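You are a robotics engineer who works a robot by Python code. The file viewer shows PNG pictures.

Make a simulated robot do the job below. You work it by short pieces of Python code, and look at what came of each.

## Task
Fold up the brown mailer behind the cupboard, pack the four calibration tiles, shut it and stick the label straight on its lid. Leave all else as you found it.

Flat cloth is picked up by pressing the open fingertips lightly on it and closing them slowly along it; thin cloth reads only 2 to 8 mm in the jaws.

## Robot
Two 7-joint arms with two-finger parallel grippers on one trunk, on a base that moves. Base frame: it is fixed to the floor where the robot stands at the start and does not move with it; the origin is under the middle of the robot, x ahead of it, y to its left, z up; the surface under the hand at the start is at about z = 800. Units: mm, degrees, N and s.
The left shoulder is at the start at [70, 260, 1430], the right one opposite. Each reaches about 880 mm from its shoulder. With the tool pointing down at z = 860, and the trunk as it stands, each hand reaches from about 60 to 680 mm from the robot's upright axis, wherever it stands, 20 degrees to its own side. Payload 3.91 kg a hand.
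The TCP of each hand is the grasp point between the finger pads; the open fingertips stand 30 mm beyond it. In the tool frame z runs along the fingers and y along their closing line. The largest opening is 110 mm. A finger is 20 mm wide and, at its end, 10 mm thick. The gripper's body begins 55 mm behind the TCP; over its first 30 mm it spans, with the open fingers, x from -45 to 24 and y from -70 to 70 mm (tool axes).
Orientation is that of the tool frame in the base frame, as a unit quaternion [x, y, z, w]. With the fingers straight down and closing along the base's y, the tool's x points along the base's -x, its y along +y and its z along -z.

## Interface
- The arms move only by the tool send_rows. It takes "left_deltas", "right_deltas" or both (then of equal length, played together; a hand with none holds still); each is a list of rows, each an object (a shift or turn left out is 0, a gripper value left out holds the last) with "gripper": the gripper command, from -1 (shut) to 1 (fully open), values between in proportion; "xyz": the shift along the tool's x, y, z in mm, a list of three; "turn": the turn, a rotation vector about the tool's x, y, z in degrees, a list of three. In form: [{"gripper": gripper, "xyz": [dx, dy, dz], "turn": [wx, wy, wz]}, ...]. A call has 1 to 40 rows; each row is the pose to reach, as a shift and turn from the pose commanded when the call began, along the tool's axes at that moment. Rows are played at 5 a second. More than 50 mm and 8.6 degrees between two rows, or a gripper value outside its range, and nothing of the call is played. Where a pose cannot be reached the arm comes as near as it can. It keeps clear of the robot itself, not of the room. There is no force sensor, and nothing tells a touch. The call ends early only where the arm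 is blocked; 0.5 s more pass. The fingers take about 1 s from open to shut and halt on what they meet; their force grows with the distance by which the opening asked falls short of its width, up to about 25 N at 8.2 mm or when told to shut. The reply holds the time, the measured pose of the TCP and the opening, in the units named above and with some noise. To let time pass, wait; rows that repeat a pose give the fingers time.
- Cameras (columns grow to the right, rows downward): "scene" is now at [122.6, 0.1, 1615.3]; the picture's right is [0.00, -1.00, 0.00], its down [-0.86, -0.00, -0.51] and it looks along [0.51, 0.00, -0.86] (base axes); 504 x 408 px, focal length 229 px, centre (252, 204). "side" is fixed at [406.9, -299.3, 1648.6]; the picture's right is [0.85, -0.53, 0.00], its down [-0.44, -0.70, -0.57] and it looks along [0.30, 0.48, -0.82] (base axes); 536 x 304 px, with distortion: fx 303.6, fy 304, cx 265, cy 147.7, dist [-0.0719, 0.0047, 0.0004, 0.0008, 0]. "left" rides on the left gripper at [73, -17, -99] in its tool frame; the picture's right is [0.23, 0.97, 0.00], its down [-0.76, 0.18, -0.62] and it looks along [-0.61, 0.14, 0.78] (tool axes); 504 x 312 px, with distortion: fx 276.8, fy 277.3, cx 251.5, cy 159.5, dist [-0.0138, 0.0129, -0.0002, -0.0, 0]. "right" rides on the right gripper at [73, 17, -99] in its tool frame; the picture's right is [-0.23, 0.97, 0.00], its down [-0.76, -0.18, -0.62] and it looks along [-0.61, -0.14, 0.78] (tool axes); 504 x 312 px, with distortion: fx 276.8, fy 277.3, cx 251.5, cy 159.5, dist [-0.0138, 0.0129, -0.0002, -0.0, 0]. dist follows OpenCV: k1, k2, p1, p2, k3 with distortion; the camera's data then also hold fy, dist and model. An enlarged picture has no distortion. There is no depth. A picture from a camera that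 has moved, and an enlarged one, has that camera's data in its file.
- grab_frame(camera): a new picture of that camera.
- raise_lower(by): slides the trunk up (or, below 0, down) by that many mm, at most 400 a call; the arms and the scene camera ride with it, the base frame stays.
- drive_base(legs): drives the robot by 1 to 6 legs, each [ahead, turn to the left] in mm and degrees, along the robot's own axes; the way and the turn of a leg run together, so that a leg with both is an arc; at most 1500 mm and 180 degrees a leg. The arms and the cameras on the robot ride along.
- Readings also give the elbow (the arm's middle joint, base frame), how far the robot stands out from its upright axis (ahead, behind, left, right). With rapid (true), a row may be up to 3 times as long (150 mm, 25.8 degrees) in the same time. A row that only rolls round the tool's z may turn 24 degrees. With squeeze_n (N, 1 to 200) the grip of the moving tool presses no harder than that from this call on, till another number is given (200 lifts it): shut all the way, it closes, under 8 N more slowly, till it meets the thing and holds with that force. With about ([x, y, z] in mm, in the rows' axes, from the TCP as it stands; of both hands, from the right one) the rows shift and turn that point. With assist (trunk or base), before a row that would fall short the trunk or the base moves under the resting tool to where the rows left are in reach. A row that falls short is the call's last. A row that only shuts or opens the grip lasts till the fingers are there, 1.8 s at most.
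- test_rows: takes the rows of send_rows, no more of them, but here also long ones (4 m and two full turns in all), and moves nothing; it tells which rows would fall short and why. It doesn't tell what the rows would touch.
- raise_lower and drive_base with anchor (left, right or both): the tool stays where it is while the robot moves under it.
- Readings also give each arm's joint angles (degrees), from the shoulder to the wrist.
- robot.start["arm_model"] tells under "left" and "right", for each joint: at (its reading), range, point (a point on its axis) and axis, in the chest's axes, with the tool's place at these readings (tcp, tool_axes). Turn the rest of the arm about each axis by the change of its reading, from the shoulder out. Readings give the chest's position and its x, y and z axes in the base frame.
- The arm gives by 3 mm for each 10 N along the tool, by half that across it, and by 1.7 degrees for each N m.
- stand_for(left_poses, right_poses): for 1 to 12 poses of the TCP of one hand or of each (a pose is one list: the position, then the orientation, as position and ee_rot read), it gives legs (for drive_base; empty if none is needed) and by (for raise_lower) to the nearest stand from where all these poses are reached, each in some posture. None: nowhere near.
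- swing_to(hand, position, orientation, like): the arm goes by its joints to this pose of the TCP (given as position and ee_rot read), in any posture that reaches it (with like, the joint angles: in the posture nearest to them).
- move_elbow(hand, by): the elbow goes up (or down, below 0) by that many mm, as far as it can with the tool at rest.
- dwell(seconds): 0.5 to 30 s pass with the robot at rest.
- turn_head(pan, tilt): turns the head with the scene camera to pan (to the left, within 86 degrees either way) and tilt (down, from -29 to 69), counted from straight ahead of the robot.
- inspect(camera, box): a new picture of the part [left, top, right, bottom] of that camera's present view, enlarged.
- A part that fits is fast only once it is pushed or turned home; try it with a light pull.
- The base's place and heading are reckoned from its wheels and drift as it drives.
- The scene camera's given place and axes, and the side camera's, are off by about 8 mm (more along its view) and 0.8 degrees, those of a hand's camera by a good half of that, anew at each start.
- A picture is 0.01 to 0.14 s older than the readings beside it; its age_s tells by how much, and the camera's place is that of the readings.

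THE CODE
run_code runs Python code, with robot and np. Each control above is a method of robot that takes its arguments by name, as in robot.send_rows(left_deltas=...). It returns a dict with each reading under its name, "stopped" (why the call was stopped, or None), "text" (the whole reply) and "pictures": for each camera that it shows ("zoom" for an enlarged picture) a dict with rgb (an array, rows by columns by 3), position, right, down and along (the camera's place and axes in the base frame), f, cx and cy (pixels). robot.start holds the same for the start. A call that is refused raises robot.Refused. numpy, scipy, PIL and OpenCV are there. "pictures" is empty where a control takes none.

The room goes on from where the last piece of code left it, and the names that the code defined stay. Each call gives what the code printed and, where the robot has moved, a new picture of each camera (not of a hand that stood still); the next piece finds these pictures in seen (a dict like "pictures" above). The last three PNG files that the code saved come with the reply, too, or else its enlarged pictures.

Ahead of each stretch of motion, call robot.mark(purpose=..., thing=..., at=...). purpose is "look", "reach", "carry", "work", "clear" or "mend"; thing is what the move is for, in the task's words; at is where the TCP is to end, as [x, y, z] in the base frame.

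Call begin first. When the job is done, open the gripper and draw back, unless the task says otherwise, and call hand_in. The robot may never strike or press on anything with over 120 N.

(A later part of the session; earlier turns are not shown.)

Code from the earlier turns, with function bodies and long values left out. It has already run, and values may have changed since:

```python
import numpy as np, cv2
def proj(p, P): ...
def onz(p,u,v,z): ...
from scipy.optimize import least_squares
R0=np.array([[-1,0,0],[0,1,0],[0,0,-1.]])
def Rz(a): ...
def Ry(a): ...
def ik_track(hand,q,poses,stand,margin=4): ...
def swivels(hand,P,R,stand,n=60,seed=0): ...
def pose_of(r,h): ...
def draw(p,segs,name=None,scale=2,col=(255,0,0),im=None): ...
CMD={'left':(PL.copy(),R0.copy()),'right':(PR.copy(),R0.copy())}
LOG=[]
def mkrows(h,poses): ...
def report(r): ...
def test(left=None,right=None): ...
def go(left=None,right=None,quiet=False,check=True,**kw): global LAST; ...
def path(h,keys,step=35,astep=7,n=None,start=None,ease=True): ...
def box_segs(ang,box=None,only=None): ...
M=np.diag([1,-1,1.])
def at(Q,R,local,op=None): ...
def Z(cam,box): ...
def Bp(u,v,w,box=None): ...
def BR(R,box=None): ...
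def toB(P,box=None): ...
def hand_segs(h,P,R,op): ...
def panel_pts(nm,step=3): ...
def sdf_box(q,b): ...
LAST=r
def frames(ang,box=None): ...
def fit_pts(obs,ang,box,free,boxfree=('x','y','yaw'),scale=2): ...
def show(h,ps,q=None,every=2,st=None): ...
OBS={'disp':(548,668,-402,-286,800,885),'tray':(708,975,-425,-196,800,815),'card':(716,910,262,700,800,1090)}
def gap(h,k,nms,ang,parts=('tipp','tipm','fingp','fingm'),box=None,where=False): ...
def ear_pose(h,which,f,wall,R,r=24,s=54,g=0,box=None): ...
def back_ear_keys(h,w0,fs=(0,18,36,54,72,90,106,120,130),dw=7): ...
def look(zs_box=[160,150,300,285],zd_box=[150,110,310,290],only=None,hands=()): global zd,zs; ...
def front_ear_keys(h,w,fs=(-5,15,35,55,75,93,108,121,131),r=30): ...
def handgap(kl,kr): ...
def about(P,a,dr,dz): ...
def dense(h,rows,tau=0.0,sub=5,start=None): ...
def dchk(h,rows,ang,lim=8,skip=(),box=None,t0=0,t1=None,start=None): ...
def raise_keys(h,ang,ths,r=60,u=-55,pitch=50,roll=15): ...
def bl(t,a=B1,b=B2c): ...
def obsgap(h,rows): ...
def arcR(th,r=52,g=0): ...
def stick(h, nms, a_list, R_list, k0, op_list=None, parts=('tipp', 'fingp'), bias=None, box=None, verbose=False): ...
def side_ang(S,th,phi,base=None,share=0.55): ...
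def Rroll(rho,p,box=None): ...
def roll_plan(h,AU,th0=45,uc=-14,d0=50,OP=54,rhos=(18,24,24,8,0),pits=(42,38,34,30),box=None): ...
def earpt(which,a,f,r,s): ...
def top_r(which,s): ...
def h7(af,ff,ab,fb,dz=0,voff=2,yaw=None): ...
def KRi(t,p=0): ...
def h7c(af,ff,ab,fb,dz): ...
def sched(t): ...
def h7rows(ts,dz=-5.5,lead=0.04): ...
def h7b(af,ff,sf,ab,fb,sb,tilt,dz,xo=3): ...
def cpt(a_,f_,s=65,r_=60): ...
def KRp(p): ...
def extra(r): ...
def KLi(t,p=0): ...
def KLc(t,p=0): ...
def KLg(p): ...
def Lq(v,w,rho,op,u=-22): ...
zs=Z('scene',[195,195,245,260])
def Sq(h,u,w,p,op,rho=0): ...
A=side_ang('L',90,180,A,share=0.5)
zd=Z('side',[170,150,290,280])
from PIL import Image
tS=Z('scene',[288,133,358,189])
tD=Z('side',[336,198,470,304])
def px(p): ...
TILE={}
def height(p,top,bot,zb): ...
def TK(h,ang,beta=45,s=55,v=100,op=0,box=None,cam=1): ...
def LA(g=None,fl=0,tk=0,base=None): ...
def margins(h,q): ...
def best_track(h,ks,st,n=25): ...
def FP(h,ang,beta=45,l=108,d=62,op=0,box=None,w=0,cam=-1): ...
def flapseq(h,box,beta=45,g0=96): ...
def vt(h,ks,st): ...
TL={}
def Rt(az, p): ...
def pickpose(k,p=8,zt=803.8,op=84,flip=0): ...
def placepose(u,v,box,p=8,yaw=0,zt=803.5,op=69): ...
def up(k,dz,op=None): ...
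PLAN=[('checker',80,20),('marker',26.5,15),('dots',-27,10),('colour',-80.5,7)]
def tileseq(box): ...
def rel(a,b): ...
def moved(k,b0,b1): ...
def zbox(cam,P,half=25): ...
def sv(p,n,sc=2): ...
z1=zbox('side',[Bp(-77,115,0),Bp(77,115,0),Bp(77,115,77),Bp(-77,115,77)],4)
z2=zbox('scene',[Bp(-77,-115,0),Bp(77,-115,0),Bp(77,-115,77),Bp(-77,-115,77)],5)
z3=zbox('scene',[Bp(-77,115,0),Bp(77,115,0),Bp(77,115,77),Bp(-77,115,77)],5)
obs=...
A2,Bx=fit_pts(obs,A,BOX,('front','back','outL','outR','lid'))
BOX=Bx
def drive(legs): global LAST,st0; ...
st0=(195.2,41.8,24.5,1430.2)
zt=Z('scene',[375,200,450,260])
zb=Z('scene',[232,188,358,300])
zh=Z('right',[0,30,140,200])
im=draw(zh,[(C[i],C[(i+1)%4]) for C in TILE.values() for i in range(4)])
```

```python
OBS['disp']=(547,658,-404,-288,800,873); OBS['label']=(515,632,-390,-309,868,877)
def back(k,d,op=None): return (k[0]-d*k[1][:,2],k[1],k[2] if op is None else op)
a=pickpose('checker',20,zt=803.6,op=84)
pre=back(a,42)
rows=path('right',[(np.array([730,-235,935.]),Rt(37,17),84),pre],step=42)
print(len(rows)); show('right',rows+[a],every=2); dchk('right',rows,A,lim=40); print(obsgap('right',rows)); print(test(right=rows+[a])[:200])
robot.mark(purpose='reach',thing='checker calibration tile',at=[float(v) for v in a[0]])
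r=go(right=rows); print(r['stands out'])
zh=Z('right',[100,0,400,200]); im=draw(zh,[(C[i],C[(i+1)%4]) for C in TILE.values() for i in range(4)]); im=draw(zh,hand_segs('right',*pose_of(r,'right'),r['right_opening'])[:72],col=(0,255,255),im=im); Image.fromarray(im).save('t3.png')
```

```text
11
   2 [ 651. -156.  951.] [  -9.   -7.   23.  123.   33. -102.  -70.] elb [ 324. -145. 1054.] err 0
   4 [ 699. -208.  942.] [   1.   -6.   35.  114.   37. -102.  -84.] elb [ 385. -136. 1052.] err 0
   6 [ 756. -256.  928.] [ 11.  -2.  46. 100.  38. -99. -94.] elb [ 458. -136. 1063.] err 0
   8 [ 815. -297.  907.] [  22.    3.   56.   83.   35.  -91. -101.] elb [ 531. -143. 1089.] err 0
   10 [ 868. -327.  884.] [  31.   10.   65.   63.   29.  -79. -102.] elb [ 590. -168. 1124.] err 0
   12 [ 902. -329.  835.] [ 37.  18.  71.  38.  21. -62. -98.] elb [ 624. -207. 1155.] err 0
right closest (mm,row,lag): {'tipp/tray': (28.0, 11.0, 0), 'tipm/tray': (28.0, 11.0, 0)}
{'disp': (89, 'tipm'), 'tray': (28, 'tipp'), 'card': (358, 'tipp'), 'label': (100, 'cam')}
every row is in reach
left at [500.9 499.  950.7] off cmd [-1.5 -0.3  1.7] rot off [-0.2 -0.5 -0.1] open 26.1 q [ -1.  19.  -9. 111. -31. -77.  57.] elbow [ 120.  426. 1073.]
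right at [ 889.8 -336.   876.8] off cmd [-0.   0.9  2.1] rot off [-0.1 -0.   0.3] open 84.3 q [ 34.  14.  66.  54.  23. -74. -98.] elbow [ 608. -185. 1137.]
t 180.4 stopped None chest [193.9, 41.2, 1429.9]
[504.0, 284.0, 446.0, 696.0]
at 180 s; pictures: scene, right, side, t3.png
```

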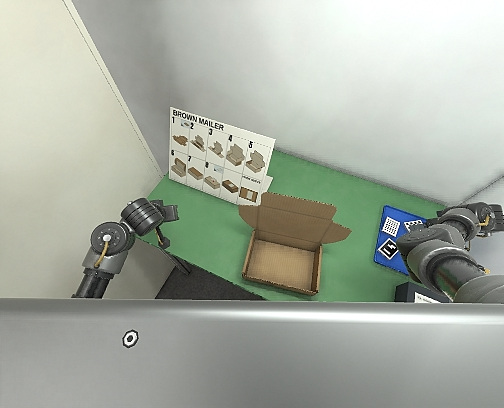

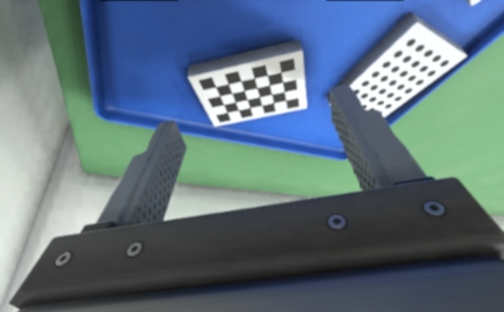

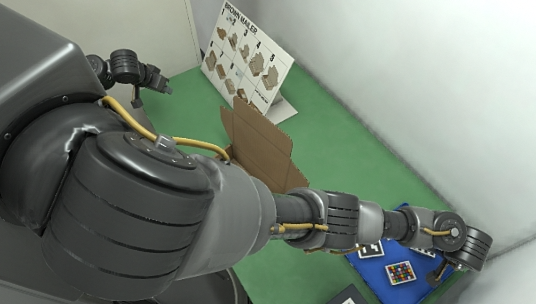

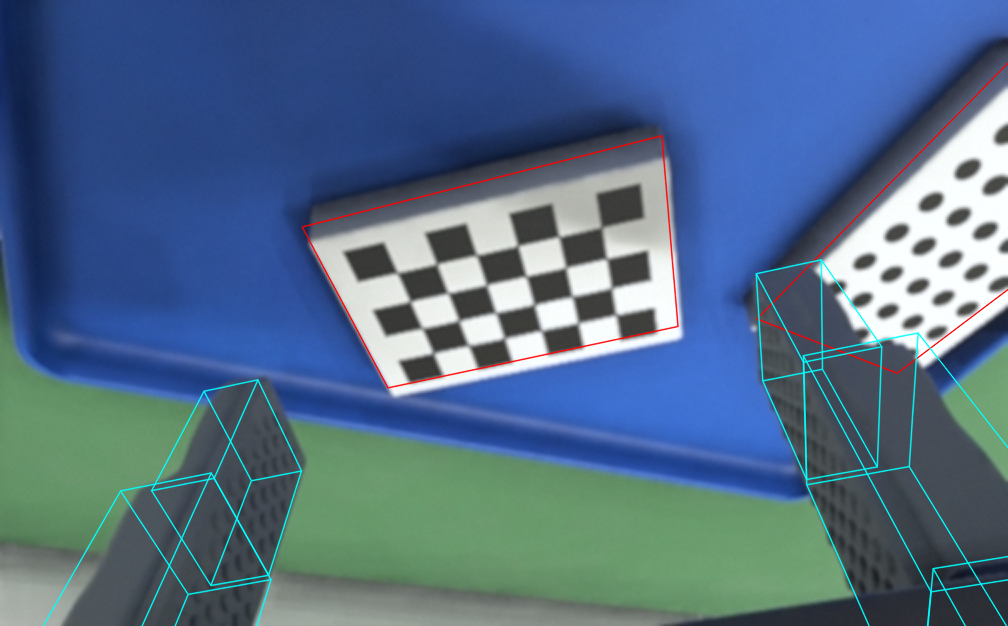

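```python
def tile_fit(p,pts,c0,a0,size=(69,50),zfix=None,bottom=None,th=8.4):
    # pts: 2x pixel corners in any order
    def corners(x,dz=0):
        R=Rz(x[3]); return np.array([[x[0],x[1],(x[2] if zfix is None else zfix)+dz]+R@np.array([sx*size[0]/2,sy*size[1]/2,0]) for sx,sy in ((1,1),(1,-1),(-1,-1),(-1,1))])
    x0=np.r_[c0,a0]; pp=lambda C:(np.array(proj(p,C)).reshape(-1,2)+0.5)*2-0.5
    idx=[int(np.argmin(np.linalg.norm(pp(corners(x0))-q,axis=1))) for q in pts]
    f=lambda x: np.r_[(pp(corners(x))[idx]-np.array(pts)).ravel(),0.001*(x-x0)]
    s=least_squares(f,x0); print('tile',s.x.round(1),'res',np.abs(s.fun[:-4]).max().round(1)); return s.x
pts=[(311,238),(668,157),(683,338),(393,397)]
for size in ((69,50),(70,50),(68,49)):
    tile_fit(zh,pts,*TL['checker'],size=size)
for z in (811,813,815):
    C=np.array([onz(zh,*px(q),z) for q in pts]); print(z,C.mean(0).round(1),[round(np.linalg.norm(C[i]-C[(i+1)%4]),1) for i in range(4)])
print(height(zh,(668,157),(661,126),805),height(zh,(311,238),(314,209),805))
print(TL['checker'],zh['position'])
```

```text
tile [ 912.6 -321.1  811.2  -56.4] res 1.7
tile [ 913.9 -320.5  809.7  -56.4] res 2.1
tile [ 910.7 -322.   813.3  -56.4] res 1.5
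811 [ 912.8 -320.9  811. ] [np.float64(68.7), np.float64(50.0), np.float64(69.9), np.float64(50.6)]
813 [ 911.  -321.8  813. ] [np.float64(67.6), np.float64(49.2), np.float64(68.8), np.float64(49.8)]
815 [ 909.3 -322.7  815. ] [np.float64(66.6), np.float64(48.5), np.float64(67.8), np.float64(49.0)]
(array([ 871.2, -307.5,  805. ]), np.float64(8.8), np.float64(0.7)) (array([ 908.8, -363.6,  805. ]), np.float64(8.2), np.float64(0.6))
(array([ 910.32783386, -323.25004549,  810.31199546]), np.float64(-56.43728094871869)) [ 794.1 -379.3  944.2]
at 180 s; pictures: none, as the robot has not moved
```

```python
dT=np.array([1.7,1.7,0])   # hand-frame offset of the tray's things
def pick2(k,p,off,zt=803.8,op=84):
    a=pickpose(k,p,zt=zt,op=op); return (a[0]+dT-np.array(off),a[1],op)
a=pick2('checker',20,[0,0.9,2.1])
rows=path('right',[a],n=3)+[(a[0],a[1],0)]
robot.mark(purpose='reach',thing='checker calibration tile',at=[float(v) for v in a[0]])
r=go(right=rows,squeeze_n=18)
zh=Z('right',[130,30,390,200]); sv(zh,'t3.png')
P,R=pose_of(r,'right'); print('low tip edge',(P+R@[10,0,30]).round(1))
```

```text
left at [501.  498.9 950.7] off cmd [-1.4 -0.4  1.7] rot off [-0.1 -0.5 -0.1] open 26.1 q [ -1.  19.  -8. 111. -31. -77.  56.] elbow [ 124.  424. 1069.]
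right at [ 904.1 -328.6  835.6] off cmd [ 0.6 -0.5  2.3] rot off [ 0.1  0.1 -0.1] open 69.2 q [ 36.  18.  70.  37.  19. -62. -96.] elbow [ 623. -211. 1156.]
t 183.3 stopped None chest [194.0, 41.0, 1429.7]
low tip edge [ 904.8 -328.1  804. ]
at 183 s; pictures: scene, right, side, t3.png
```

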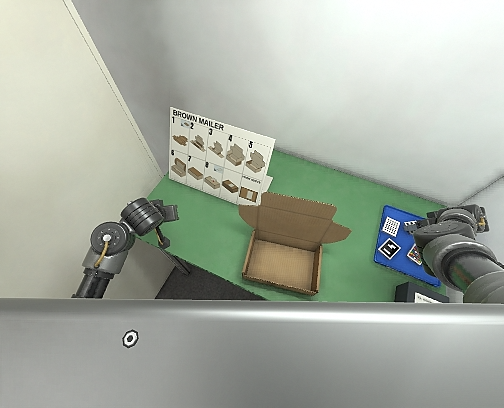

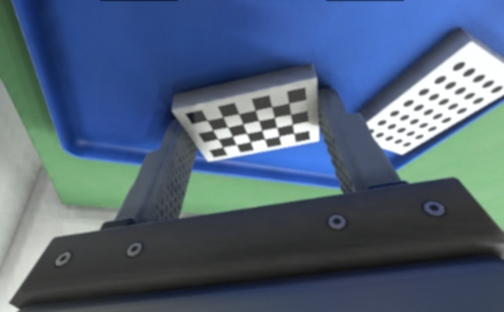

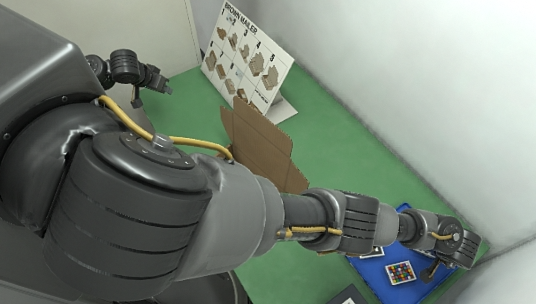

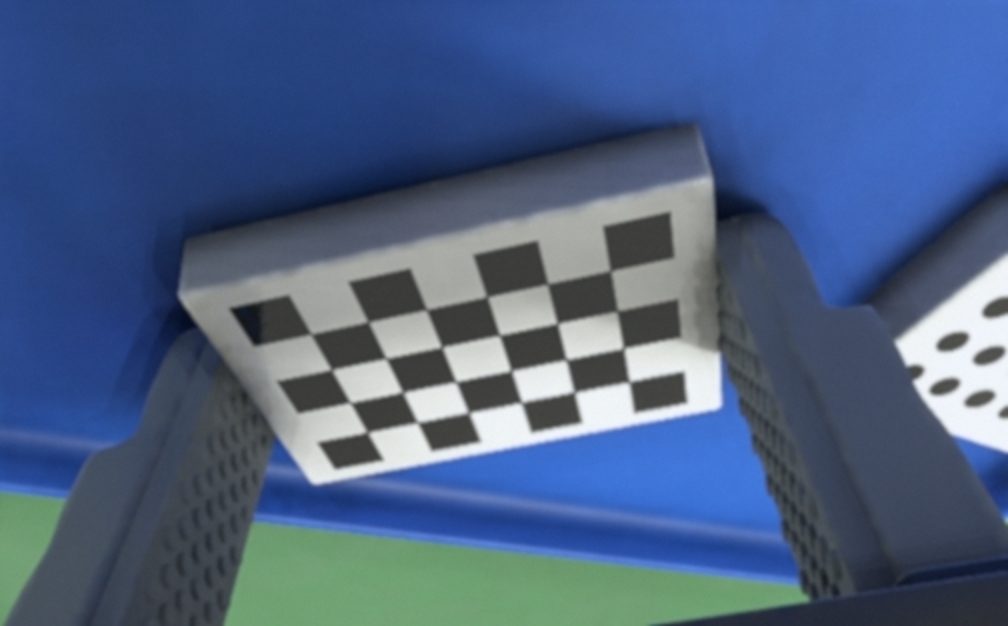

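```python
def held(zh,pts,k):
    x=tile_fit(zh,pts,*TL[k],size=(69.8,50)); P,R=pose_of(LAST,'right')
    return R.T@(x[:3]-P),x
loc,x=held(zh,[(180,298),(713,176),(722,408),(314,485)],'checker'); print(loc.round(1))
def place2(v,p,loc,ztop=810.6,u=-2,off=(1,0,0.5)):
    R=Rt(BOX['yaw']+90,p); Q=Bp(u,v,0); k=at([Q[0],Q[1],ztop],R,[loc[0],0,loc[2]],0); return (k[0]-np.array(off),R,0)
def tilegap(rows,loc,p):
    best=(1e9,)
    for tau in (0,0.18):
        for t,k in dense('right',rows,tau,4):
            Rl=(Ry(-p)@R0).T   # level frame in tool axes
            V=np.array([k[0]+k[1]@(loc+Rl@[sx*25,sy*35,dz]) for sx in (-1,0,1) for sy in (-1,0,1) for dz in (0,-8.5)])
            Vb=np.array([toB(v) for v in V])
            for nm,bx in (('R',(-80,80,-123,-111,0,78)),('L',(-80,80,111,123,0,78)),('F',(-82,-75,-120,120,0,76)),('B',(75,100,-175,175,0,300))):
                d=sdf_box(Vb,bx).min()
                if nm!='L' and d<best[0]: best=(round(d),nm,t,tau)
            d=sdf_box(V,OBS['disp']).min()
            if d<best[0]: best=(round(d),'disp',t,tau)
    return best
b=place2(80.5,20,loc)
rows=path('right',[up((CMD['right'][0]+[-12,5,0],CMD['right'][1],0),40),(np.array([720,-235,925.]),Rt(62,20),0),(Bp(-8,-135,136),Rt(95,20),0),(Bp(-3,0,112),Rt(101,20),0),(b[0]+BR(np.eye(3))@[0,-6,26],b[1],0),b],step=44,astep=7.5)
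print(len(rows)); show('right',rows,every=2); dchk('right',rows,A,lim=25,t0=2); print(tilegap(rows,loc,20)); print(test(right=rows)[:300])
```

```text
tile [ 915.6 -321.9  809.8  -56. ] res 1.0
[-3.6 -0.8 28.8]
20
   2 [ 886. -321.  879.] [  33.   12.   65.   58.   25.  -76. -100.] elb [ 602. -173. 1132.] err 0
   4 [ 834. -298.  903.] [  26.    6.   60.   76.   26.  -91. -106.] elb [ 553. -151. 1100.] err 0
   6 [ 758. -260.  920.] [  16.   -2.   57.   95.   24. -103. -110.] elb [ 483. -125. 1071.] err 0
   8 [ 693. -212.  928.] [   9.  -10.   53.  108.   21. -109. -115.] elb [ 420.  -95. 1061.] err 0
   10 [ 633. -147.  934.] [   2.  -19.   46.  118.   16. -110. -116.] elb [ 354.  -61. 1066.] err 0
   12 [587. -72. 937.] [ -10.  -19.   24.  123.   24. -109. -115.] elb [ 290.  -82. 1068.] err 0
   14 [566.   4. 934.] [ -13.  -19.    9.  121.   18. -104. -104.] elb [ 269.  -83. 1073.] err 0
   16 [555.  79. 917.] [-13. -17.  -3. 114.  15. -97. -92.] elb [ 274.  -82. 1072.] err 0
   18 [544. 137. 884.] [-11. -18.  -9. 103.  15. -88. -87.] elb [ 283.  -70. 1073.] err 0
   20 [540. 158. 836.] [ -9. -19.  -6.  92.  -1. -79. -75.] elb [ 291.  -64. 1072.] err 0
right closest (mm,row,lag): {'tipp/base': (3.0, 20.0, 0), 'tipm/base': (3.0, 20.0, 0), 'tipp/table': (4.0, 20.0, 0), 'tipm/table': (4.0, 20.0, 0), 'house/front': (23.0, 20.0, 0), 'tipp/tray': (18.0, 2.0, 0.18), 'tipm/tray': (18.0, 2.0, 0.18)}
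(20, 'R', np.float64(14.75), 0.18)
every row is in reach
at 183 s; pictures: scene, side
```

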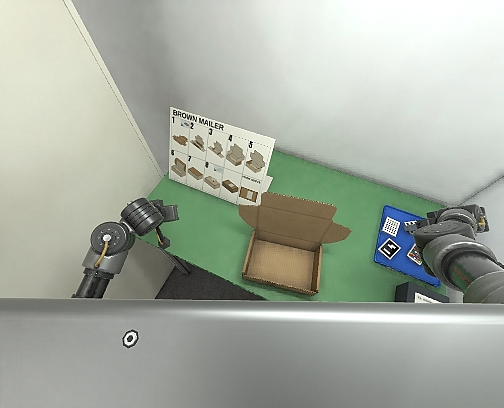

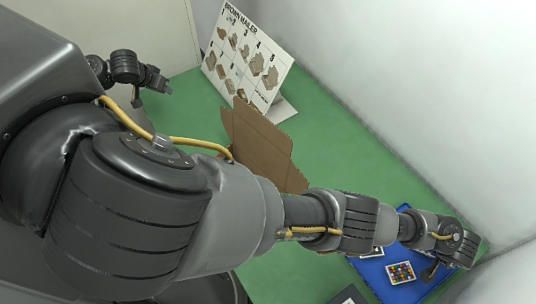

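```python
def held(zh,pts,k):
    x=tile_fit(zh,pts,*TL[k],size=(69,49.7),zfix=811.2); x[2]=811.2; P,R=pose_of(LAST,'right')
    return R.T@(x[:3]-P),x
loc,x=held(zh,[(180,298),(713,176),(722,408),(314,485)],'checker'); print(loc.round(1))
b=place2(80.5,20,loc)
rows=path('right',[up((CMD['right'][0]+[-12,5,0],CMD['right'][1],0),40),(np.array([720,-235,925.]),Rt(62,20),0),(Bp(-8,-135,136),Rt(95,20),0),(Bp(-3,0,112),Rt(101,20),0),(b[0]+BR(np.eye(3))@[0,-6,26],b[1],0),b],step=44,astep=7.5)
rows=rows[:-1]+[up(b,7),b]
print([k[0].round(0).tolist() for k in rows[:2]+rows[-4:]])
robot.mark(purpose='carry',thing='checker calibration tile',at=[float(v) for v in b[0]])
r=go(right=rows)
P,R=pose_of(r,'right'); print('low tip edge',(P+R@[10,0,30]).round(1),'tile in box',toB(P+R@loc).round(1))
zh=Z('right',[100,0,420,220]); sv(zh,'t3.png')
```

```text
tile [ 914.1 -322.5  810.3  -56. ] res 2.0
[-2.6 -0.5 26.9]
[[897.0, -326.0, 861.0], [886.0, -321.0, 879.0], [544.0, 139.0, 882.0], [540.0, 154.0, 860.0], [539.0, 160.0, 842.0], [539.0, 160.0, 835.0]]
left at [500.8 499.4 950.5] off cmd [-1.6  0.1  1.5] rot off [-0.1 -0.4  0. ] open 26.1 q [ -1.  19.  -9. 111. -31. -77.  57.] elbow [ 122.  425. 1071.]
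right at [ 787.9 -276.2  913.2] off cmd [ 248.7 -435.8   78.7] rot off [ -0.2  -0.2 -50.3] open 69.2 q [ -2.  48.   6.  82. -69. -28.  40.] elbow [ 506. -414. 1178.]
t 187.6 stopped stopped in row 7 (right hand): the arm was blocked; the commanded pose is now the measured one chest [194.2, 41.4, 1430.4]
t: 187.6
left_position: [500.8, 499.4, 950.5]
left_ee_rot: [-0.288, 0.921, 0.075, 0.25]
left_opening: 26.1
left_joint angles: [-0.9, 19.0, -8.8, 111.2, -31.2, -76.6, 56.7]
left_elbow: [122.2, 425.0, 1070.6]
right_position: [787.9, -276.2, 913.2]
right_ee_rot: [-0.427, 0.888, 0.073, 0.156]
right_opening: 69.2
right_joint angles: [-1.5, 47.8, 6.2, 81.6, -69.1, -28.3, 40.4]
right_elbow: [505.7, -413.5, 1178.3]
right joints allow a turn about the tool's z of: [140.0, -230.0]
trunk travel left (down, up): [-941.0, -1.0]
robot x, y, heading: [197.2, 37.8, 24.6]
stands out: [497.0, 284.0, 447.0, 672.0]
chest position: [194.2, 41.4, 1430.4]
chest axes: [[0.9094, 0.416, -0.0003], [-0.416, 0.9094, -0.0002], [0.0002, 0.0003, 1.0]]
head pan, tilt: [0.2, 59.6]
stopped in row 7 (right hand): the arm was blocked; the commanded pose is now the measured one
Traceback (most recent call last):
  File "code167", line 10, in <module>
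    r=go(right=rows)
  File "code15", line 43, in go
    if r['stopped']: print(r['text']); raise RuntimeError('stopped')
                                       ^^^^^^^^^^^^^^^^^^^^^^^^^^^^^
RuntimeError: stopped
at 188 s; pictures: scene, right, side
```

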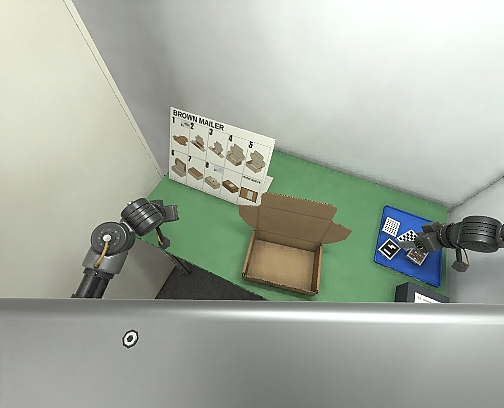

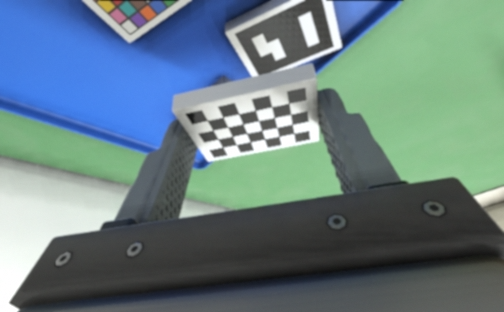

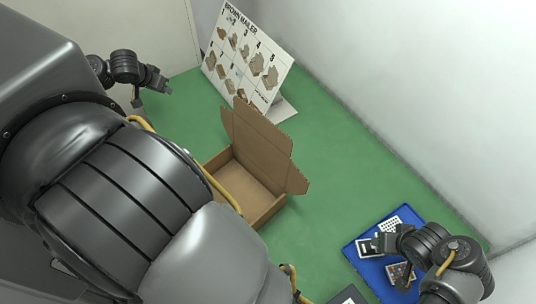

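```python
CMD['right']=pose_of(LAST,'right'); CMD['right']=(CMD['right'][0]-[0,0,0],CMD['right'][1])
st0=(194.6,41.3,24.56,1430.2)
def family(h,k,st=None,n=70,ymin=-480):
    S=swivels(h,k[0],k[1],st or st0,n=n); out=[]
    # walk each solution along its self-motion
    for s in S[:0]: pass
    S=sorted(S,key=lambda s:s[1][1]); last=None
    for s in S:
        if abs(s[1][1])>-ymin and h=='right': continue
        if last is None or np.linalg.norm(s[1]-last)>28: out.append(s); last=s[1]
    return out
old=rows
for i in (5,9,12,15,20):
    print(i,old[i][0].round(0))
    for s in family('right',old[i]): print('     ',s[0].round(0),'elb',s[1].round(0),'rf',(Rz(-st0[2])@(s[1]-[st0[0],st0[1],0])).round(0))
t=robot.test_rows(right_deltas=mkrows('right',old[6:]))
print({k:v for k,v in t.items() if k!='pictures'})
```

```text
5 [ 758. -260.  920.]
      [  8.  70. -40.  94. -41. -13.  60.] elb [ 550. -466. 1288.] rf [ 113. -609. 1288.]
      [ 20.  73. -59.  95. -34. -10.  64.] elb [ 569. -464. 1310.] rf [ 130. -615. 1310.]
      [  0.  66. -26.  93. -47. -15.  56.] elb [ 534. -464. 1265.] rf [  99. -601. 1265.]
      [ 24.  74. -65.  95. -32. -10.  65.] elb [ 574. -463. 1316.] rf [ 136. -616. 1316.]
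      [ -3.  63. -18.  93. -52. -17.  53.] elb [ 522. -460. 1247.] rf [  90. -592. 1247.]
      [ 33.  75. -78.  95. -29.  -9.  67.] elb [ 584. -460. 1327.] rf [ 146. -617. 1327.]
      [ -4.  61. -13.  92. -55. -19.  51.] elb [ 516. -456. 1236.] rf [  85. -586. 1236.]
      [ 43.  75. -90.  95. -25.  -8.  69.] elb [ 593. -456. 1337.] rf [ 156. -618. 1337.]
      [ -5.  60. -12.  92. -56. -19.  51.] elb [ 514. -455. 1233.] rf [  84. -584. 1233.]
      [ 47.  75. -95.  96. -24.  -8.  70.] elb [ 597. -454. 1341.] rf [ 161. -618. 1341.]
      [ -6.  58.  -8.  92. -59. -21.  49.] elb [ 508. -450. 1222.] rf [  80. -577. 1222.]
      [  57.   74. -109.   96.  -20.   -7.   72.] elb [ 608. -448. 1351.] rf [ 172. -617. 1351.]
      [ -6.  56.  -5.  91. -61. -22.  48.] elb [ 504. -447. 1214.] rf [  78. -572. 1214.]
      [  63.   74. -117.   96.  -18.   -7.   74.] elb [ 615. -444. 1357.] rf [ 181. -616. 1357.]
      [ -6.  53.  -0.  91. -65. -24.  46.] elb [ 497. -439. 1200.] rf [  75. -562. 1200.]
      [ -5.  44.  14.  88. -76. -32.  39.] elb [ 482. -406. 1159.] rf [  75. -526. 1159.]
      [ 80.  24. 143.  92.  59. -21. 119.] elb [ 736. -184. 1348.] rf [ 399. -430. 1348.]
      [  12.    7.   37.   90.   71. -108. -138.] elb [ 487. -183. 1071.] rf [ 172. -326. 1071.]
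      [ 80.  23. 142.  92.  60. -21. 119.] elb [ 736. -181. 1346.] rf [ 400. -427. 1346.]
      [ 76.  19. 135.  90.  67. -25. 123.] elb [ 730. -158. 1324.] rf [ 404. -404. 1324.]
      [ 71.  15. 127.  89.  74. -31. 127.] elb [ 721. -137. 1298.] rf [ 404. -381. 1298.]
      [ 67.  12. 120.  88.  80. -35. 131.] elb [ 710. -124. 1275.] rf [ 400. -365. 1275.]
      [  17.   -3.   58.   96.   22. -103. -109.] elb [ 482. -122. 1072.] rf [ 194. -268. 1072.]
      [  27.   -5.   84.   94.  -41. -104.  -72.] elb [ 524.  -92. 1093.] rf [ 245. -258. 1093.]
9 [ 632. -146.  934.]
      [  5.  65. -42. 117. -48. -29.  55.] elb [ 540. -453. 1252.] rf [ 109. -593. 1252.]
      [ 16.  68. -58. 118. -41. -28.  57.] elb [ 564. -451. 1276.] rf [ 131. -601. 1276.]
      [ -0.  61. -32. 117. -54. -30.  54.] elb [ 523. -451. 1234.] rf [  95. -584. 1234.]
      [ 20.  69. -63. 118. -39. -27.  57.] elb [ 570. -450. 1282.] rf [ 138. -603. 1282.]
      [ -6.  56. -20. 117. -62. -31.  52.] elb [ 500. -443. 1207.] rf [  76. -567. 1207.]
      [ 35.  70. -84. 118. -32. -27.  59.] elb [ 594. -443. 1304.] rf [ 162. -606. 1304.]
      [ -6.  56. -20. 117. -63. -31.  51.] elb [ 498. -442. 1206.] rf [  75. -566. 1206.]
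      [ 39.  70. -90. 118. -30. -26.  60.] elb [ 600. -440. 1309.] rf [ 169. -606. 1309.]
      [ -7.  53. -16. 116. -66. -32.  51.] elb [ 490. -438. 1196.] rf [  70. -559. 1196.]
      [ 43.  70. -94. 118. -28. -26.  60.] elb [ 605. -437. 1314.] rf [ 174. -606. 1314.]
      [ -8.  52. -14. 116. -67. -32.  50.] elb [ 487. -436. 1191.] rf [  67. -555. 1191.]
      [ 45.  70. -98. 118. -27. -26.  61.] elb [ 609. -435. 1317.] rf [ 179. -606. 1317.]
      [  62.   68. -120.  118.  -19.  -26.   63.] elb [ 634. -419. 1338.] rf [ 208. -601. 1338.]
      [-10.  46.  -5. 116. -76. -35.  49.] elb [ 465. -417. 1162.] rf [  55. -529. 1162.]
      [  69.   66. -130.  118.  -15.  -25.   64.] elb [ 647. -408. 1348.] rf [ 225. -597. 1348.]
      [  -2.  -15.   38.  118.   28. -111. -120.] elb [ 345.  -91. 1059.] rf [  81. -183. 1059.]
      [ 78.   7. 143. 116.  70. -33.  87.] elb [ 720.  -77. 1326.] rf [ 429. -326. 1326.]
      [   1.  -18.   45.  118.   18. -110. -117.] elb [ 351.  -66. 1064.] rf [  98. -163. 1064.]
      [ 75.   5. 139. 116.  74. -34.  88.] elb [ 712.  -63. 1313.] rf [ 427. -310. 1313.]
12 [574. -34. 937.]
      [ 23.  50. -60. 122. -61. -39.  61.] elb [ 588. -366. 1196.] rf [ 188. -534. 1196.]
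      [ 31.  52. -72. 122. -54. -38.  62.] elb [ 610. -364. 1217.] rf [ 209. -542. 1217.]
      [ 16.  47. -47. 122. -70. -40.  60.] elb [ 561. -363. 1171.] rf [ 165. -520. 1171.]
      [ 35.  53. -78. 122. -51. -37.  63.] elb [ 621. -362. 1228.] rf [ 221. -544. 1228.]
      [ 13.  45. -43. 121. -73. -40.  59.] elb [ 551. -360. 1161.] rf [ 157. -513. 1161.]
      [ 39.  53. -84. 123. -48. -37.  64.] elb [ 632. -358. 1238.] rf [ 232. -545. 1238.]
      [ 11.  43. -38. 121. -77. -41.  59.] elb [ 538. -356. 1150.] rf [ 148. -504. 1150.]
      [ 43.  53. -89. 123. -45. -37.  64.] elb [ 639. -355. 1246.] rf [ 240. -545. 1246.]
      [ 10.  42. -36. 121. -78. -41.  58.] elb [ 533. -354. 1146.] rf [ 144. -500. 1146.]
      [ 48.  53. -98. 123. -41. -36.  65.] elb [ 653. -347. 1260.] rf [ 256. -544. 1260.]
      [  56.   52. -109.  123.  -34.  -36.   66.] elb [ 671. -334. 1279.] rf [ 277. -540. 1279.]
      [  65.   49. -123.  123.  -26.  -35.   68.] elb [ 692. -313. 1302.] rf [ 305. -529. 1302.]
      [  73.   45. -136.  123.  -17.  -35.   70.] elb [ 711. -284. 1325.] rf [ 335. -510. 1325.]
      [ -12.    3.  -12.  122.   64. -110. -119.] elb [ 329. -200. 1054.] rf [  22. -275. 1054.]
      [ -13.   -3.   -4.  122.   53. -109. -117.] elb [ 308. -171. 1055.] rf [  15. -240. 1055.]
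      [ -13.  -13.    8.  123.   33. -108. -113.] elb [ 283. -118. 1063.] rf [  14. -182. 1063.]
      [ 77. -16. 143. 122.  68. -40.  88.] elb [ 653.   59. 1325.] rf [ 424. -175. 1325.]
15 [555.  81. 917.]
      [ 29.  31. -64. 111. -70. -44.  64.] elb [ 599. -248. 1142.] rf [ 248. -431. 1142.]
      [ 24.  29. -55. 110. -75. -46.  62.] elb [ 576. -246. 1124.] rf [ 228. -420. 1124.]
      [ 36.  33. -75. 111. -62. -42.  67.] elb [ 627. -246. 1166.] rf [ 274. -441. 1166.]
      [ 22.  27. -50. 110. -79. -48.  60.] elb [ 562. -242. 1114.] rf [ 216. -411. 1114.]
      [ 41.  34. -82. 112. -58. -40.  69.] elb [ 643. -241. 1182.] rf [ 291. -443. 1182.]
      [ 47.  34. -91. 112. -52. -39.  71.] elb [ 663. -232. 1203.] rf [ 312. -444. 1203.]
      [  55.   32. -103.  113.  -44.  -37.   75.] elb [ 685. -216. 1230.] rf [ 339. -438. 1230.]
      [  68.   27. -125.  113.  -30.  -34.   81.] elb [ 716. -169. 1283.] rf [ 387. -408. 1283.]
      [  -4.   -1.  -30.  110.   73. -102. -117.] elb [ 358. -144. 1051.] rf [  71. -236. 1051.]
      [  76.   19. -141.  114.  -17.  -33.   87.] elb [ 727. -118. 1322.] rf [ 418. -366. 1322.]
      [-12. -14.  -8. 113.  26. -98. -97.] elb [ 285.  -96. 1066.] rf [  25. -162. 1066.]
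20 [539. 160. 835.]
      [ 22.  17. -59.  87. -54. -49.  36.] elb [ 538. -179. 1092.] rf [ 221. -343. 1092.]
      [ 16.  14. -49.  87. -56. -53.  29.] elb [ 507. -177. 1078.] rf [ 193. -328. 1078.]
      [ 31.  19. -75.  88. -49. -42.  46.] elb [ 583. -173. 1118.] rf [ 264. -357. 1118.]
      [ 36.  20. -84.  88. -45. -39.  52.] elb [ 606. -165. 1136.] rf [ 289. -359. 1136.]
      [  8.   7. -33.  86. -58. -61.  14.] elb [ 451. -164. 1060.] rf [ 148. -293. 1060.]
      [ 40.  20. -91.  89. -43. -37.  56.] elb [ 621. -157. 1149.] rf [ 306. -358. 1149.]
      [  50.   18. -107.   90.  -35.  -32.   66.] elb [ 653. -130. 1184.] rf [ 345. -346. 1184.]
      [ -2.  -5. -12.  88. -48. -73. -18.] elb [ 363. -122. 1053.] rf [  85. -219. 1053.]
      [ -5.  -9.  -9.  89. -39. -76. -31.] elb [ 339. -107. 1056.] rf [  69. -195. 1056.]
      [  59.   13. -123.   90.  -26.  -28.   77.] elb [ 674.  -92. 1220.] rf [ 380. -320. 1220.]
      [ -8. -15.  -6.  91. -18. -78. -56.] elb [ 306.  -83. 1065.] rf [  50. -159. 1065.]
{'stopped': None, 'text': 'every row is in reach', 'every row is in reach': ''}
at 188 s; pictures: scene, side
```

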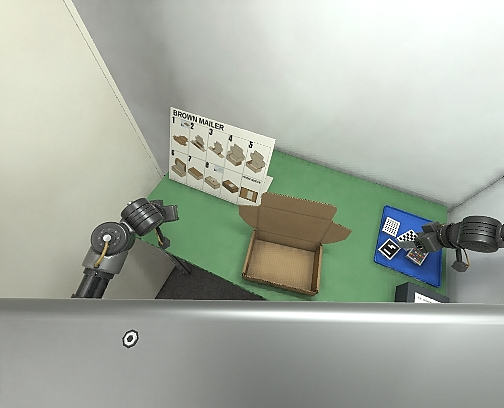

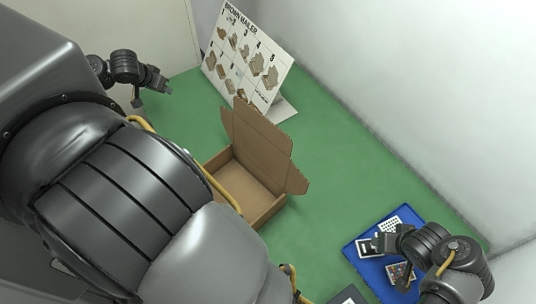

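```python
import re
def mirror(k):
    c=np.array([st0[0],st0[1],0]); Rh=Rz(st0[2]); T=Rh@M@Rh.T
    return (c+T@(np.asarray(k[0],float)-c),T@k[1]@M)
print(M)
def probe(h,ks,sg=1):
    k=ks[-1]; ex=[(k[0],k[1]@Rz(sg*a)) for a in (130,260,390)]
    t=test(**{h:[x[:2] for x in ks]+ex}); return t
a=pick2('checker',20,[0,0.9,2.1]); pre=back(a,42)
lead=[mirror((np.array([616.3,-112.4,954.6]),Rt(39.6,15))),mirror(pre),mirror(a)]
print(probe('left',lead,1)[:600]); print()
print(probe('left',lead,-1)[:600]); print()
print(probe('right',[CMD['right']],1)[:600]); print()
print(probe('right',[CMD['right']],-1)[:600])
```

```text
[[ 1.  0.  0.]
 [ 0. -1.  0.]
 [ 0.  0.  1.]]
every row is in reach

every row is in reach

every row is in reach

every row is in reach
at 188 s; pictures: scene, side
```

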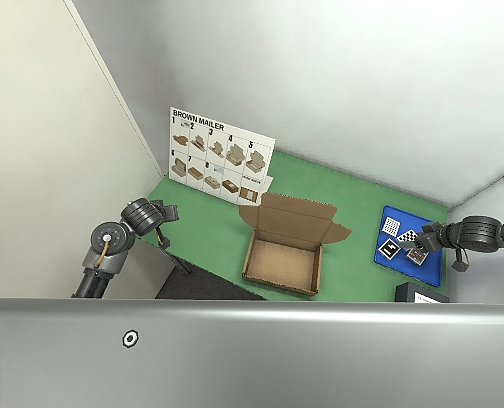

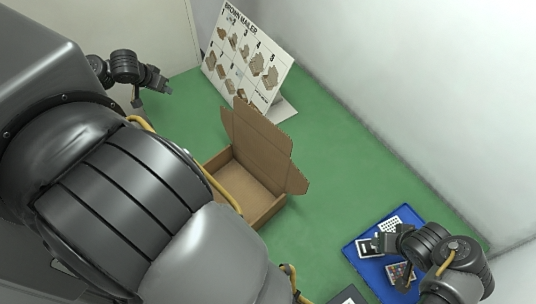

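```python
def urows(h,ks):
    rows=mkrows(h,[k[:2] for k in ks]); prev=np.zeros(3)
    for r in rows:
        v=np.array(r['turn']); n=np.linalg.norm(v)
        c=[v] if n<1e-6 else [v,v/n*(n-360)]
        v=min(c,key=lambda x:np.linalg.norm(x-prev)); r['turn']=[float(x) for x in v]; prev=v
    return rows
def probe(h,ks,sg=1,step=25,n=14):
    k=ks[-1]; ex=[(k[0],k[1]@Rz(sg*step*(i+1))) for i in range(n)]
    t=robot.test_rows(**{h+'_deltas':urows(h,list(ks)+ex)})['text']
    m=re.search(r'\(row (\d+): (.*?)[;)]',t); s=re.search(r'and ([\d.]+) degrees',t)
    if not m: return t[:80]
    i=int(m.group(1))-len(ks)
    return (i,sg*(i*step-float(s.group(1))),m.group(2)[:28])
print(probe('right',[CMD['right']],1),probe('right',[CMD['right']],-1))
print(probe('left',lead,1),probe('left',lead,-1))
for n in (2,4,6,9,12,15,21):
    ks=lead+[mirror(k) for k in old[:n]]
    print(n,probe('left',ks,1),probe('left',ks,-1))
```

```text
(6, 143.0, 'joint 5, 7 at its end (1 is ') (11, -259.0, 'joint 3, 7 at its end (1 is ')
(12, 295.0, 'joint 3, 7 at its end (1 is ') (14, -292.0, 'joint 7 at its end (1 is at ')
2 (12, 273.0, 'joint 3, 7 at its end (1 is ') every row is in reach
4 (11, 265.0, 'joint 3, 7 at its end (1 is ') every row is in reach
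6 (11, 238.0, 'joint 3, 7 at its end (1 is ') (6, -139.0, 'joint 5, 7 at its end (1 is ')
9 (10, 237.0, 'joint 3, 7 at its end (1 is ') (6, -130.0, 'joint 5, 7 at its end (1 is ')
12 (10, 228.0, 'joint 3, 7 at its end (1 is ') (5, -120.0, 'joint 5, 7 at its end (1 is ')
15 (11, 145.0, 'joint 3, 7 at its end (1 is ') (5, -113.0, 'joint 5, 7 at its end (1 is ')
21 (11, 188.0, 'joint 3, 7 at its end (1 is ') (9, -203.0, 'the arm would meet the robot')
at 188 s; pictures: scene, side
```

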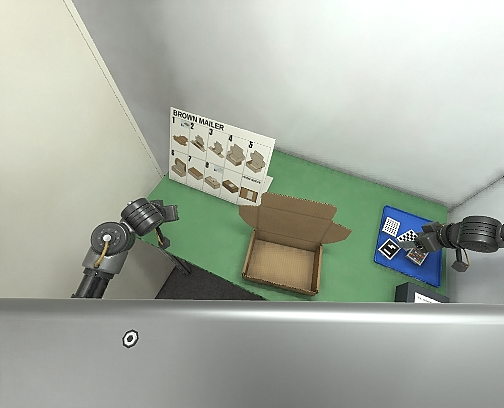

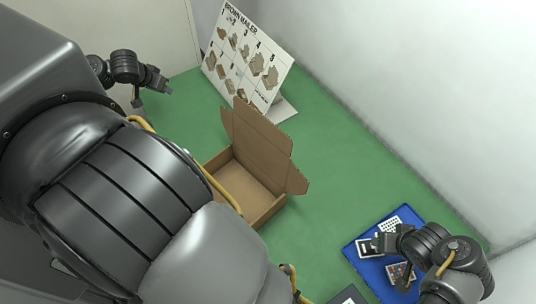

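```python
def worst_elbow(k,st):
    S=np.array([st[0],st[1],st[3]])+Rz(st[2])@[69.7,-260.1,0]; W=k[0]-190*k[1][:,2]; d=np.linalg.norm(W-S); n=(W-S)/d; best=0
    a=380.
    out=[]
    for b in (250.,311.):
        if d>=a+b: continue
        x=(a*a-b*b+d*d)/(2*d); r=np.sqrt(max(a*a-x*x,0)); out.append(S[1]+n[1]*x-r*np.sqrt(1-n[1]**2))
    return round(min(out)) if out else 0
def tpath(k,v,p,box=None):
    a=pickpose(k,p); b=placepose(0,v,BOX,p,yaw=90); az=TL[k][1]+90
    s0=(a[0],a[1],0)
    return [s0]+path('right',[up(s0,40),(np.array([720,-225,925.]),Rt((az+101)/2,p),0),(Bp(-8,-135,136),Rt(98,p),0),(Bp(-3,min(0,v-15),112 if v>20 else 125),Rt(101,p),0),b],start=s0,step=44,astep=7.5)
for stv in [(194.6,41.3,24.6),(195,41,45),(225,62,45),(240,75,50),(225,70,60)]:
    stv=stv+(1430,); print(stv)
    for k,v,p in PLAN:
        ks=tpath(k,v,p); print('   ',k,[worst_elbow(x,stv) for x in ks[::2]])
```

```text
(194.6, 41.3, 24.6, 1430)
    checker [-363, -401, -435, -467, -477, -468, -437, -382, -308, -255, -218]
    marker [-423, -447, -465, -469, -453, -408, -331, -267, -249, -237]
    dots [-334, -371, -422, -460, -463, -428, -365, -292, -281, -269]
    colour [-421, -447, -460, -458, -446, -417, -364, -325, -312]
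(195, 41, 45, 1430)
    checker [-350, -381, -407, -433, -442, -439, -419, -375, -306, -255, -219]
    marker [-397, -417, -433, -438, -430, -397, -329, -267, -249, -238]
    dots [-334, -363, -402, -431, -435, -413, -361, -292, -281, -268]
    colour [-392, -415, -428, -430, -424, -404, -360, -323, -309]
(225, 62, 45, 1430)
    checker [-351, -378, -401, -423, -431, -428, -411, -371, -306, -255, -219]
    marker [-390, -409, -423, -428, -421, -392, -328, -266, -249, -237]
    dots [-337, -363, -397, -422, -426, -406, -359, -292, -280, -267]
    colour [-386, -407, -419, -421, -416, -399, -358, -322, -307]
(240, 75, 50, 1430)
    checker [-331, -357, -378, -398, -405, -405, -393, -361, -302, -253, -217]
    marker [-369, -387, -399, -404, -400, -378, -324, -265, -247, -234]
    dots [-323, -347, -378, -399, -403, -390, -351, -290, -277, -262]
    colour [-363, -383, -395, -399, -396, -384, -351, -317, -301]
(225, 70, 60, 1430)
    checker [-285, -315, -340, -362, -370, -371, -364, -342, -293, -248, -212]
    marker [-334, -352, -364, -369, -368, -355, -313, -260, -241, -227]
    dots [-287, -313, -344, -365, -370, -362, -335, -284, -269, -252]
    colour [-322, -344, -359, -365, -366, -359, -335, -305, -288]
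at 188 s; pictures: none, as the robot has not moved
```

```python
def branch(h,ks):
    r=probe(h,ks,-1 if h=='left' else 1)
    if isinstance(r,str): return '>350'
    return 'FAIL%d'%r[0] if r[0]<=0 else '%d'%abs(r[1])
def thin(ks,m=22):
    if len(ks)<=m: return list(ks)
    idx=np.unique(np.round(np.linspace(0,len(ks)-1,m)).astype(int)); return [ks[i] for i in idx]
def tpath2(k,v,p,phi,zt=928,ptr=None,phi2=None):
    a=pickpose(k,p); b=placepose(0,v,BOX,p,yaw=90); az=TL[k][1]+90; ptr=p if ptr is None else ptr; phi2=phi if phi2 is None else phi2
    s0=(a[0],a[1],0); F=lambda f,R:Rz(12)@Ry(-f)@Rz(-12)@R
    keys=[(a[0]+[-10,5,35],F(phi*0.25,a[1]),0),(np.array([730,-225,zt-25.]),F(phi,Rt((az+101)/2,ptr)),0),(Bp(5,-150,zt-801),F(phi2,Rt(98,ptr)),0)]
    if v>-50: keys+=[(Bp(8,min(0,v-20),105 if v>20 else 118),F(phi2*0.6,Rt(101,p)),0)]
    else: keys+=[(Bp(8,v-2,118),F(phi2*0.7,Rt(101,p)),0)]
    return [s0]+path('right',keys+[b],start=s0,step=46,astep=8)
lead0=[mirror((np.array([616.3,-112.4,954.6]),Rt(39.6,15)))]
for phi in (15,28):
  for k,v,p in PLAN[:1]+PLAN[3:]:
    ks=tpath2(k,v,p,phi); q=np.array([36,18,70,37,19,-62,-96.])
    o=ik_track('right',q,[x[:2] for x in ks],st0)
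    print(phi,k,len(ks),'j6',[int(x[0][5]) for x in o[::2]],'j5',[int(x[0][4]) for x in o[::2]])
    print('     ',[branch('left',lead0+[mirror(back(ks[0],42))]+[mirror(x) for x in ks[:n]]) for n in range(1,len(ks)+1,2)])
```

```text
15 checker 21 j6 [-62, -75, -85, -93, -100, -103, -98, -90, -85, -82, -78] j5 [18, 19, 13, 6, 28, 61, 64, 60, 60, 16, 1]
      ['324', '>350', '>350', '>350', '170', '164', '159', '147', '152', '190', '202']
15 colour 17 j6 [-83, -91, -93, -92, -91, -87, -91, -91, -87] j5 [16, 15, 12, 9, 25, 19, 13, 14, 13]
      ['>350', '>350', '>350', '165', '147', '122', '95', '112', '151']
28 checker 22 j6 [-62, -73, -80, -89, -97, -101, -106, -110, -111, -111, -111] j5 [18, 15, 6, -5, -15, -28, -40, -74, -80, -80, -80]
      ['324', '>350', '>350', '>350', '>350', '197', '202', '205', '220', '219', '206']
28 colour 17 j6 [-83, -88, -87, -89, -85, -68, -81, -89, -87] j5 [16, 13, 5, 4, 43, -31, 79, 76, 69]
      ['>350', '>350', '>350', '226', '213', '237', '306', '299', '319']
at 188 s; pictures: scene, side
```

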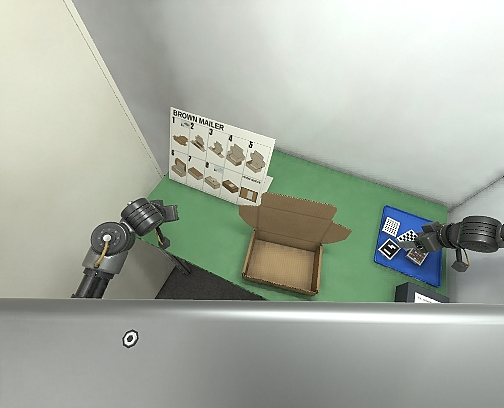

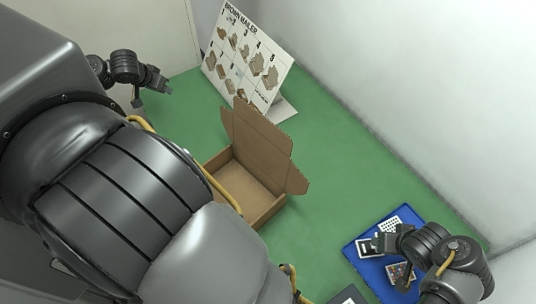

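```python
def armgap(pts,ang=None,box=None,nms=('lid','tuck','flapL','flapR','back','front','rimL','rimR')):
    F=frames(ang or A,box); V=np.concatenate([panel_pts(n)@F[n][0].T+F[n][1] for n in nms]); best=1e9
    for i,j,r in ((2,3,68),(3,4,58),(4,5,60),(5,6,50)):
        a,b=pts[i],pts[j]; t=np.clip((V-a)@(b-a)/((b-a)@(b-a)),0,1); best=min(best,np.linalg.norm(V-a-t[:,None]*(b-a),axis=1).min()-r)
    return best
def tpath3(k,v,p,zt=936):
    a=pickpose(k,p); b=placepose(-4,v,BOX,p,yaw=90); az=TL[k][1]+90; s0=(a[0],a[1],0)
    keys=[(a[0]+[-10,5,38],a[1],0),(np.array([715,-215,zt-14.]),Rt((az+101)/2,p),0),(Bp(-12,-140,zt-801),Rt(98,p),0),(Bp(-6,min(0,v-8),112 if v>20 else 124),Rt(101,p),0)]
    return [s0]+path('right',keys+[b],start=s0,step=46,astep=8)
for stv in [(225,62,45),(243,77,49.6),(215,58,55)]:
    stv=stv+(1430,); print(stv)
    for k,v,p in (PLAN[0],PLAN[3]):
        ks=tpath3(k,v,p)
        for i in (0,5,9,12,len(ks)-3,len(ks)-1):
            S=[s for s in swivels('right',ks[i][0],ks[i][1],stv,n=24) if s[0][2]<100]
            out=[s for s in S if s[0][4]<-40 and s[0][5]>-75]
            s=min(out,key=lambda s:abs(s[0][4]+69)) if out else None
            print('   ',k,i,ks[i][0].round(0),'min ey',round(min(x[1][1] for x in S)),'min lidgap',round(min(armgap(x[3]) for x in S)),'| out:',(s[0].round(0).astype(int).tolist(),s[1].round(0),round(armgap(s[3]))) if s else None)
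```

```text
(225, 62, 45, 1430)
    checker 0 [ 902. -329.  835.] min ey -339 min lidgap 185 | out: ([-8, 37, 68, 39, -56, -43, -9], array([ 614., -270., 1145.]), 202)
    checker 5 [ 799. -272.  909.] min ey -398 min lidgap 74 | out: ([-42, 39, 46, 87, -66, -19, 32], array([ 516., -373., 1206.]), 218)
    checker 9 [ 657. -165.  929.] min ey -405 min lidgap 118 | out: ([-52, 32, 36, 118, -64, -25, 31], array([ 449., -389., 1220.]), 118)
    checker 12 [577. -60. 936.] min ey -378 min lidgap 84 | out: ([-45, 37, 13, 132, -63, -40, 34], array([ 489., -372., 1198.]), 84)
    checker 18 [543. 136. 878.] min ey -207 min lidgap -19 | out: ([-9, 28, -27, 116, -61, -59, 42], array([ 559., -206., 1089.]), 2)
    checker 20 [538. 160. 835.] min ey -190 min lidgap -39 | out: ([-17, 9, -8, 106, -51, -64, 5], array([ 439., -165., 1062.]), 36)
    colour 0 [ 799. -344.  835.] min ey -371 min lidgap 77 | out: ([-32, 45, 34, 58, -63, -20, 3], array([ 576., -351., 1200.]), 266)
    colour 5 [ 728. -236.  919.] min ey -405 min lidgap 88 | out: ([-53, 51, 30, 105, -62, -23, 32], array([ 554., -405., 1273.]), 156)
    colour 9 [ 604. -106.  934.] min ey -377 min lidgap 77 | out: ([-42, 50, 5, 131, -68, -46, 53], array([ 569., -377., 1231.]), 77)
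    colour 12 [568.   4. 926.] min ey -253 min lidgap 26 | out: ([17, 56, -69, 132, -67, -56, 87], array([ 725., -226., 1207.]), 26)
    colour 14 [568.   9. 887.] min ey -266 min lidgap 3 | out: ([-4, 49, -43, 124, -66, -57, 66], array([ 654., -261., 1165.]), 8)
    colour 16 [569.   9. 834.] min ey -276 min lidgap -2 | out: ([-24, 26, -7, 112, -64, -62, 26], array([ 497., -266., 1105.]), 29)
(243, 77, 49.6, 1430)
    checker 0 [ 902. -329.  835.] min ey -322 min lidgap 143 | out: ([-24, 41, 56, 38, -58, -21, 8], array([ 632., -282., 1178.]), 226)
    checker 5 [ 799. -272.  909.] min ey -362 min lidgap 54 | out: ([-42, 29, 62, 84, -75, -23, 23], array([ 512., -325., 1182.]), 218)
    checker 9 [ 657. -165.  929.] min ey -340 min lidgap 118 | out: ([-54, 19, 48, 117, -72, -24, 22], array([ 422., -340., 1209.]), 118)
    checker 12 [577. -60. 936.] min ey -362 min lidgap 84 | out: ([-57, 31, 19, 132, -55, -37, 24], array([ 475., -362., 1231.]), 84)
    checker 18 [543. 136. 878.] min ey -214 min lidgap -29 | out: ([-20, 27, -20, 120, -52, -60, 33], array([ 552., -213., 1099.]), 10)
    checker 20 [538. 160. 835.] min ey -193 min lidgap -52 | out: ([-26, -19, 22, 110, -44, -71, -38], array([ 317.,  -65., 1091.]), 41)
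    colour 0 [ 799. -344.  835.] min ey -348 min lidgap 63 | out: ([-47, 48, 26, 61, -51, -4, 13], array([ 606., -348., 1245.]), 266)
    colour 5 [ 728. -236.  919.] min ey -297 min lidgap 69 | out: None
    colour 9 [ 604. -106.  934.] min ey -371 min lidgap 77 | out: ([-57, 43, 15, 132, -58, -46, 40], array([ 548., -371., 1257.]), 77)
    colour 12 [568.   4. 926.] min ey -258 min lidgap 24 | out: ([-8, 57, -47, 135, -62, -61, 76], array([ 710., -244., 1202.]), 24)
    colour 14 [568.   9. 887.] min ey -276 min lidgap 8 | out: ([-28, 40, -16, 127, -66, -61, 51], array([ 596., -276., 1155.]), 20)
    colour 16 [569.   9. 834.] min ey -279 min lidgap 5 | out: ([-33, 31, -11, 116, -47, -60, 20], array([ 532., -278., 1139.]), 35)
(215, 58, 55, 1430)
    checker 0 [ 902. -329.  835.] min ey -304 min lidgap 196 | out: ([-18, 39, 84, 29, -55, -40, -16], array([ 635., -250., 1166.]), 196)
    checker 5 [ 799. -272.  909.] min ey -351 min lidgap 61 | out: ([-52, 32, 55, 83, -62, -12, 29], array([ 520., -351., 1228.]), 218)
    checker 9 [ 657. -165.  929.] min ey -329 min lidgap 118 | out: ([-52, 16, 55, 114, -76, -24, 22], array([ 417., -329., 1196.]), 118)
    checker 12 [577. -60. 936.] min ey -354 min lidgap 84 | out: ([-57, 26, 26, 131, -60, -35, 25], array([ 463., -354., 1225.]), 84)
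    checker 18 [543. 136. 878.] min ey -211 min lidgap -23 | out: ([-19, 33, -21, 120, -49, -57, 39], array([ 585., -211., 1115.]), 6)
    checker 20 [538. 160. 835.] min ey -189 min lidgap -45 | out: ([-21, -19, 31, 109, -54, -71, -29], array([ 320.,  -59., 1081.]), 41)
    colour 0 [ 799. -344.  835.] min ey -337 min lidgap 248 | out: ([-35, 36, 60, 48, -67, -28, -14], array([ 579., -302., 1185.]), 254)
    colour 5 [ 728. -236.  919.] min ey -266 min lidgap 156 | out: None
    colour 9 [ 604. -106.  934.] min ey -365 min lidgap 77 | out: ([-59, 39, 21, 130, -60, -43, 40], array([ 538., -365., 1258.]), 77)
    colour 12 [568.   4. 926.] min ey -264 min lidgap 30 | out: ([-26, 47, -15, 134, -77, -57, 72], array([ 639., -264., 1180.]), 30)
    colour 14 [568.   9. 887.] min ey -274 min lidgap 11 | out: ([-31, 42, -12, 126, -63, -58, 51], array([ 604., -274., 1169.]), 22)
    colour 16 [569.   9. 834.] min ey -276 min lidgap 5 | out: ([-34, 34, -9, 115, -47, -56, 26], array([ 552., -276., 1149.]), 33)
at 188 s; pictures: none, as the robot has not moved
```

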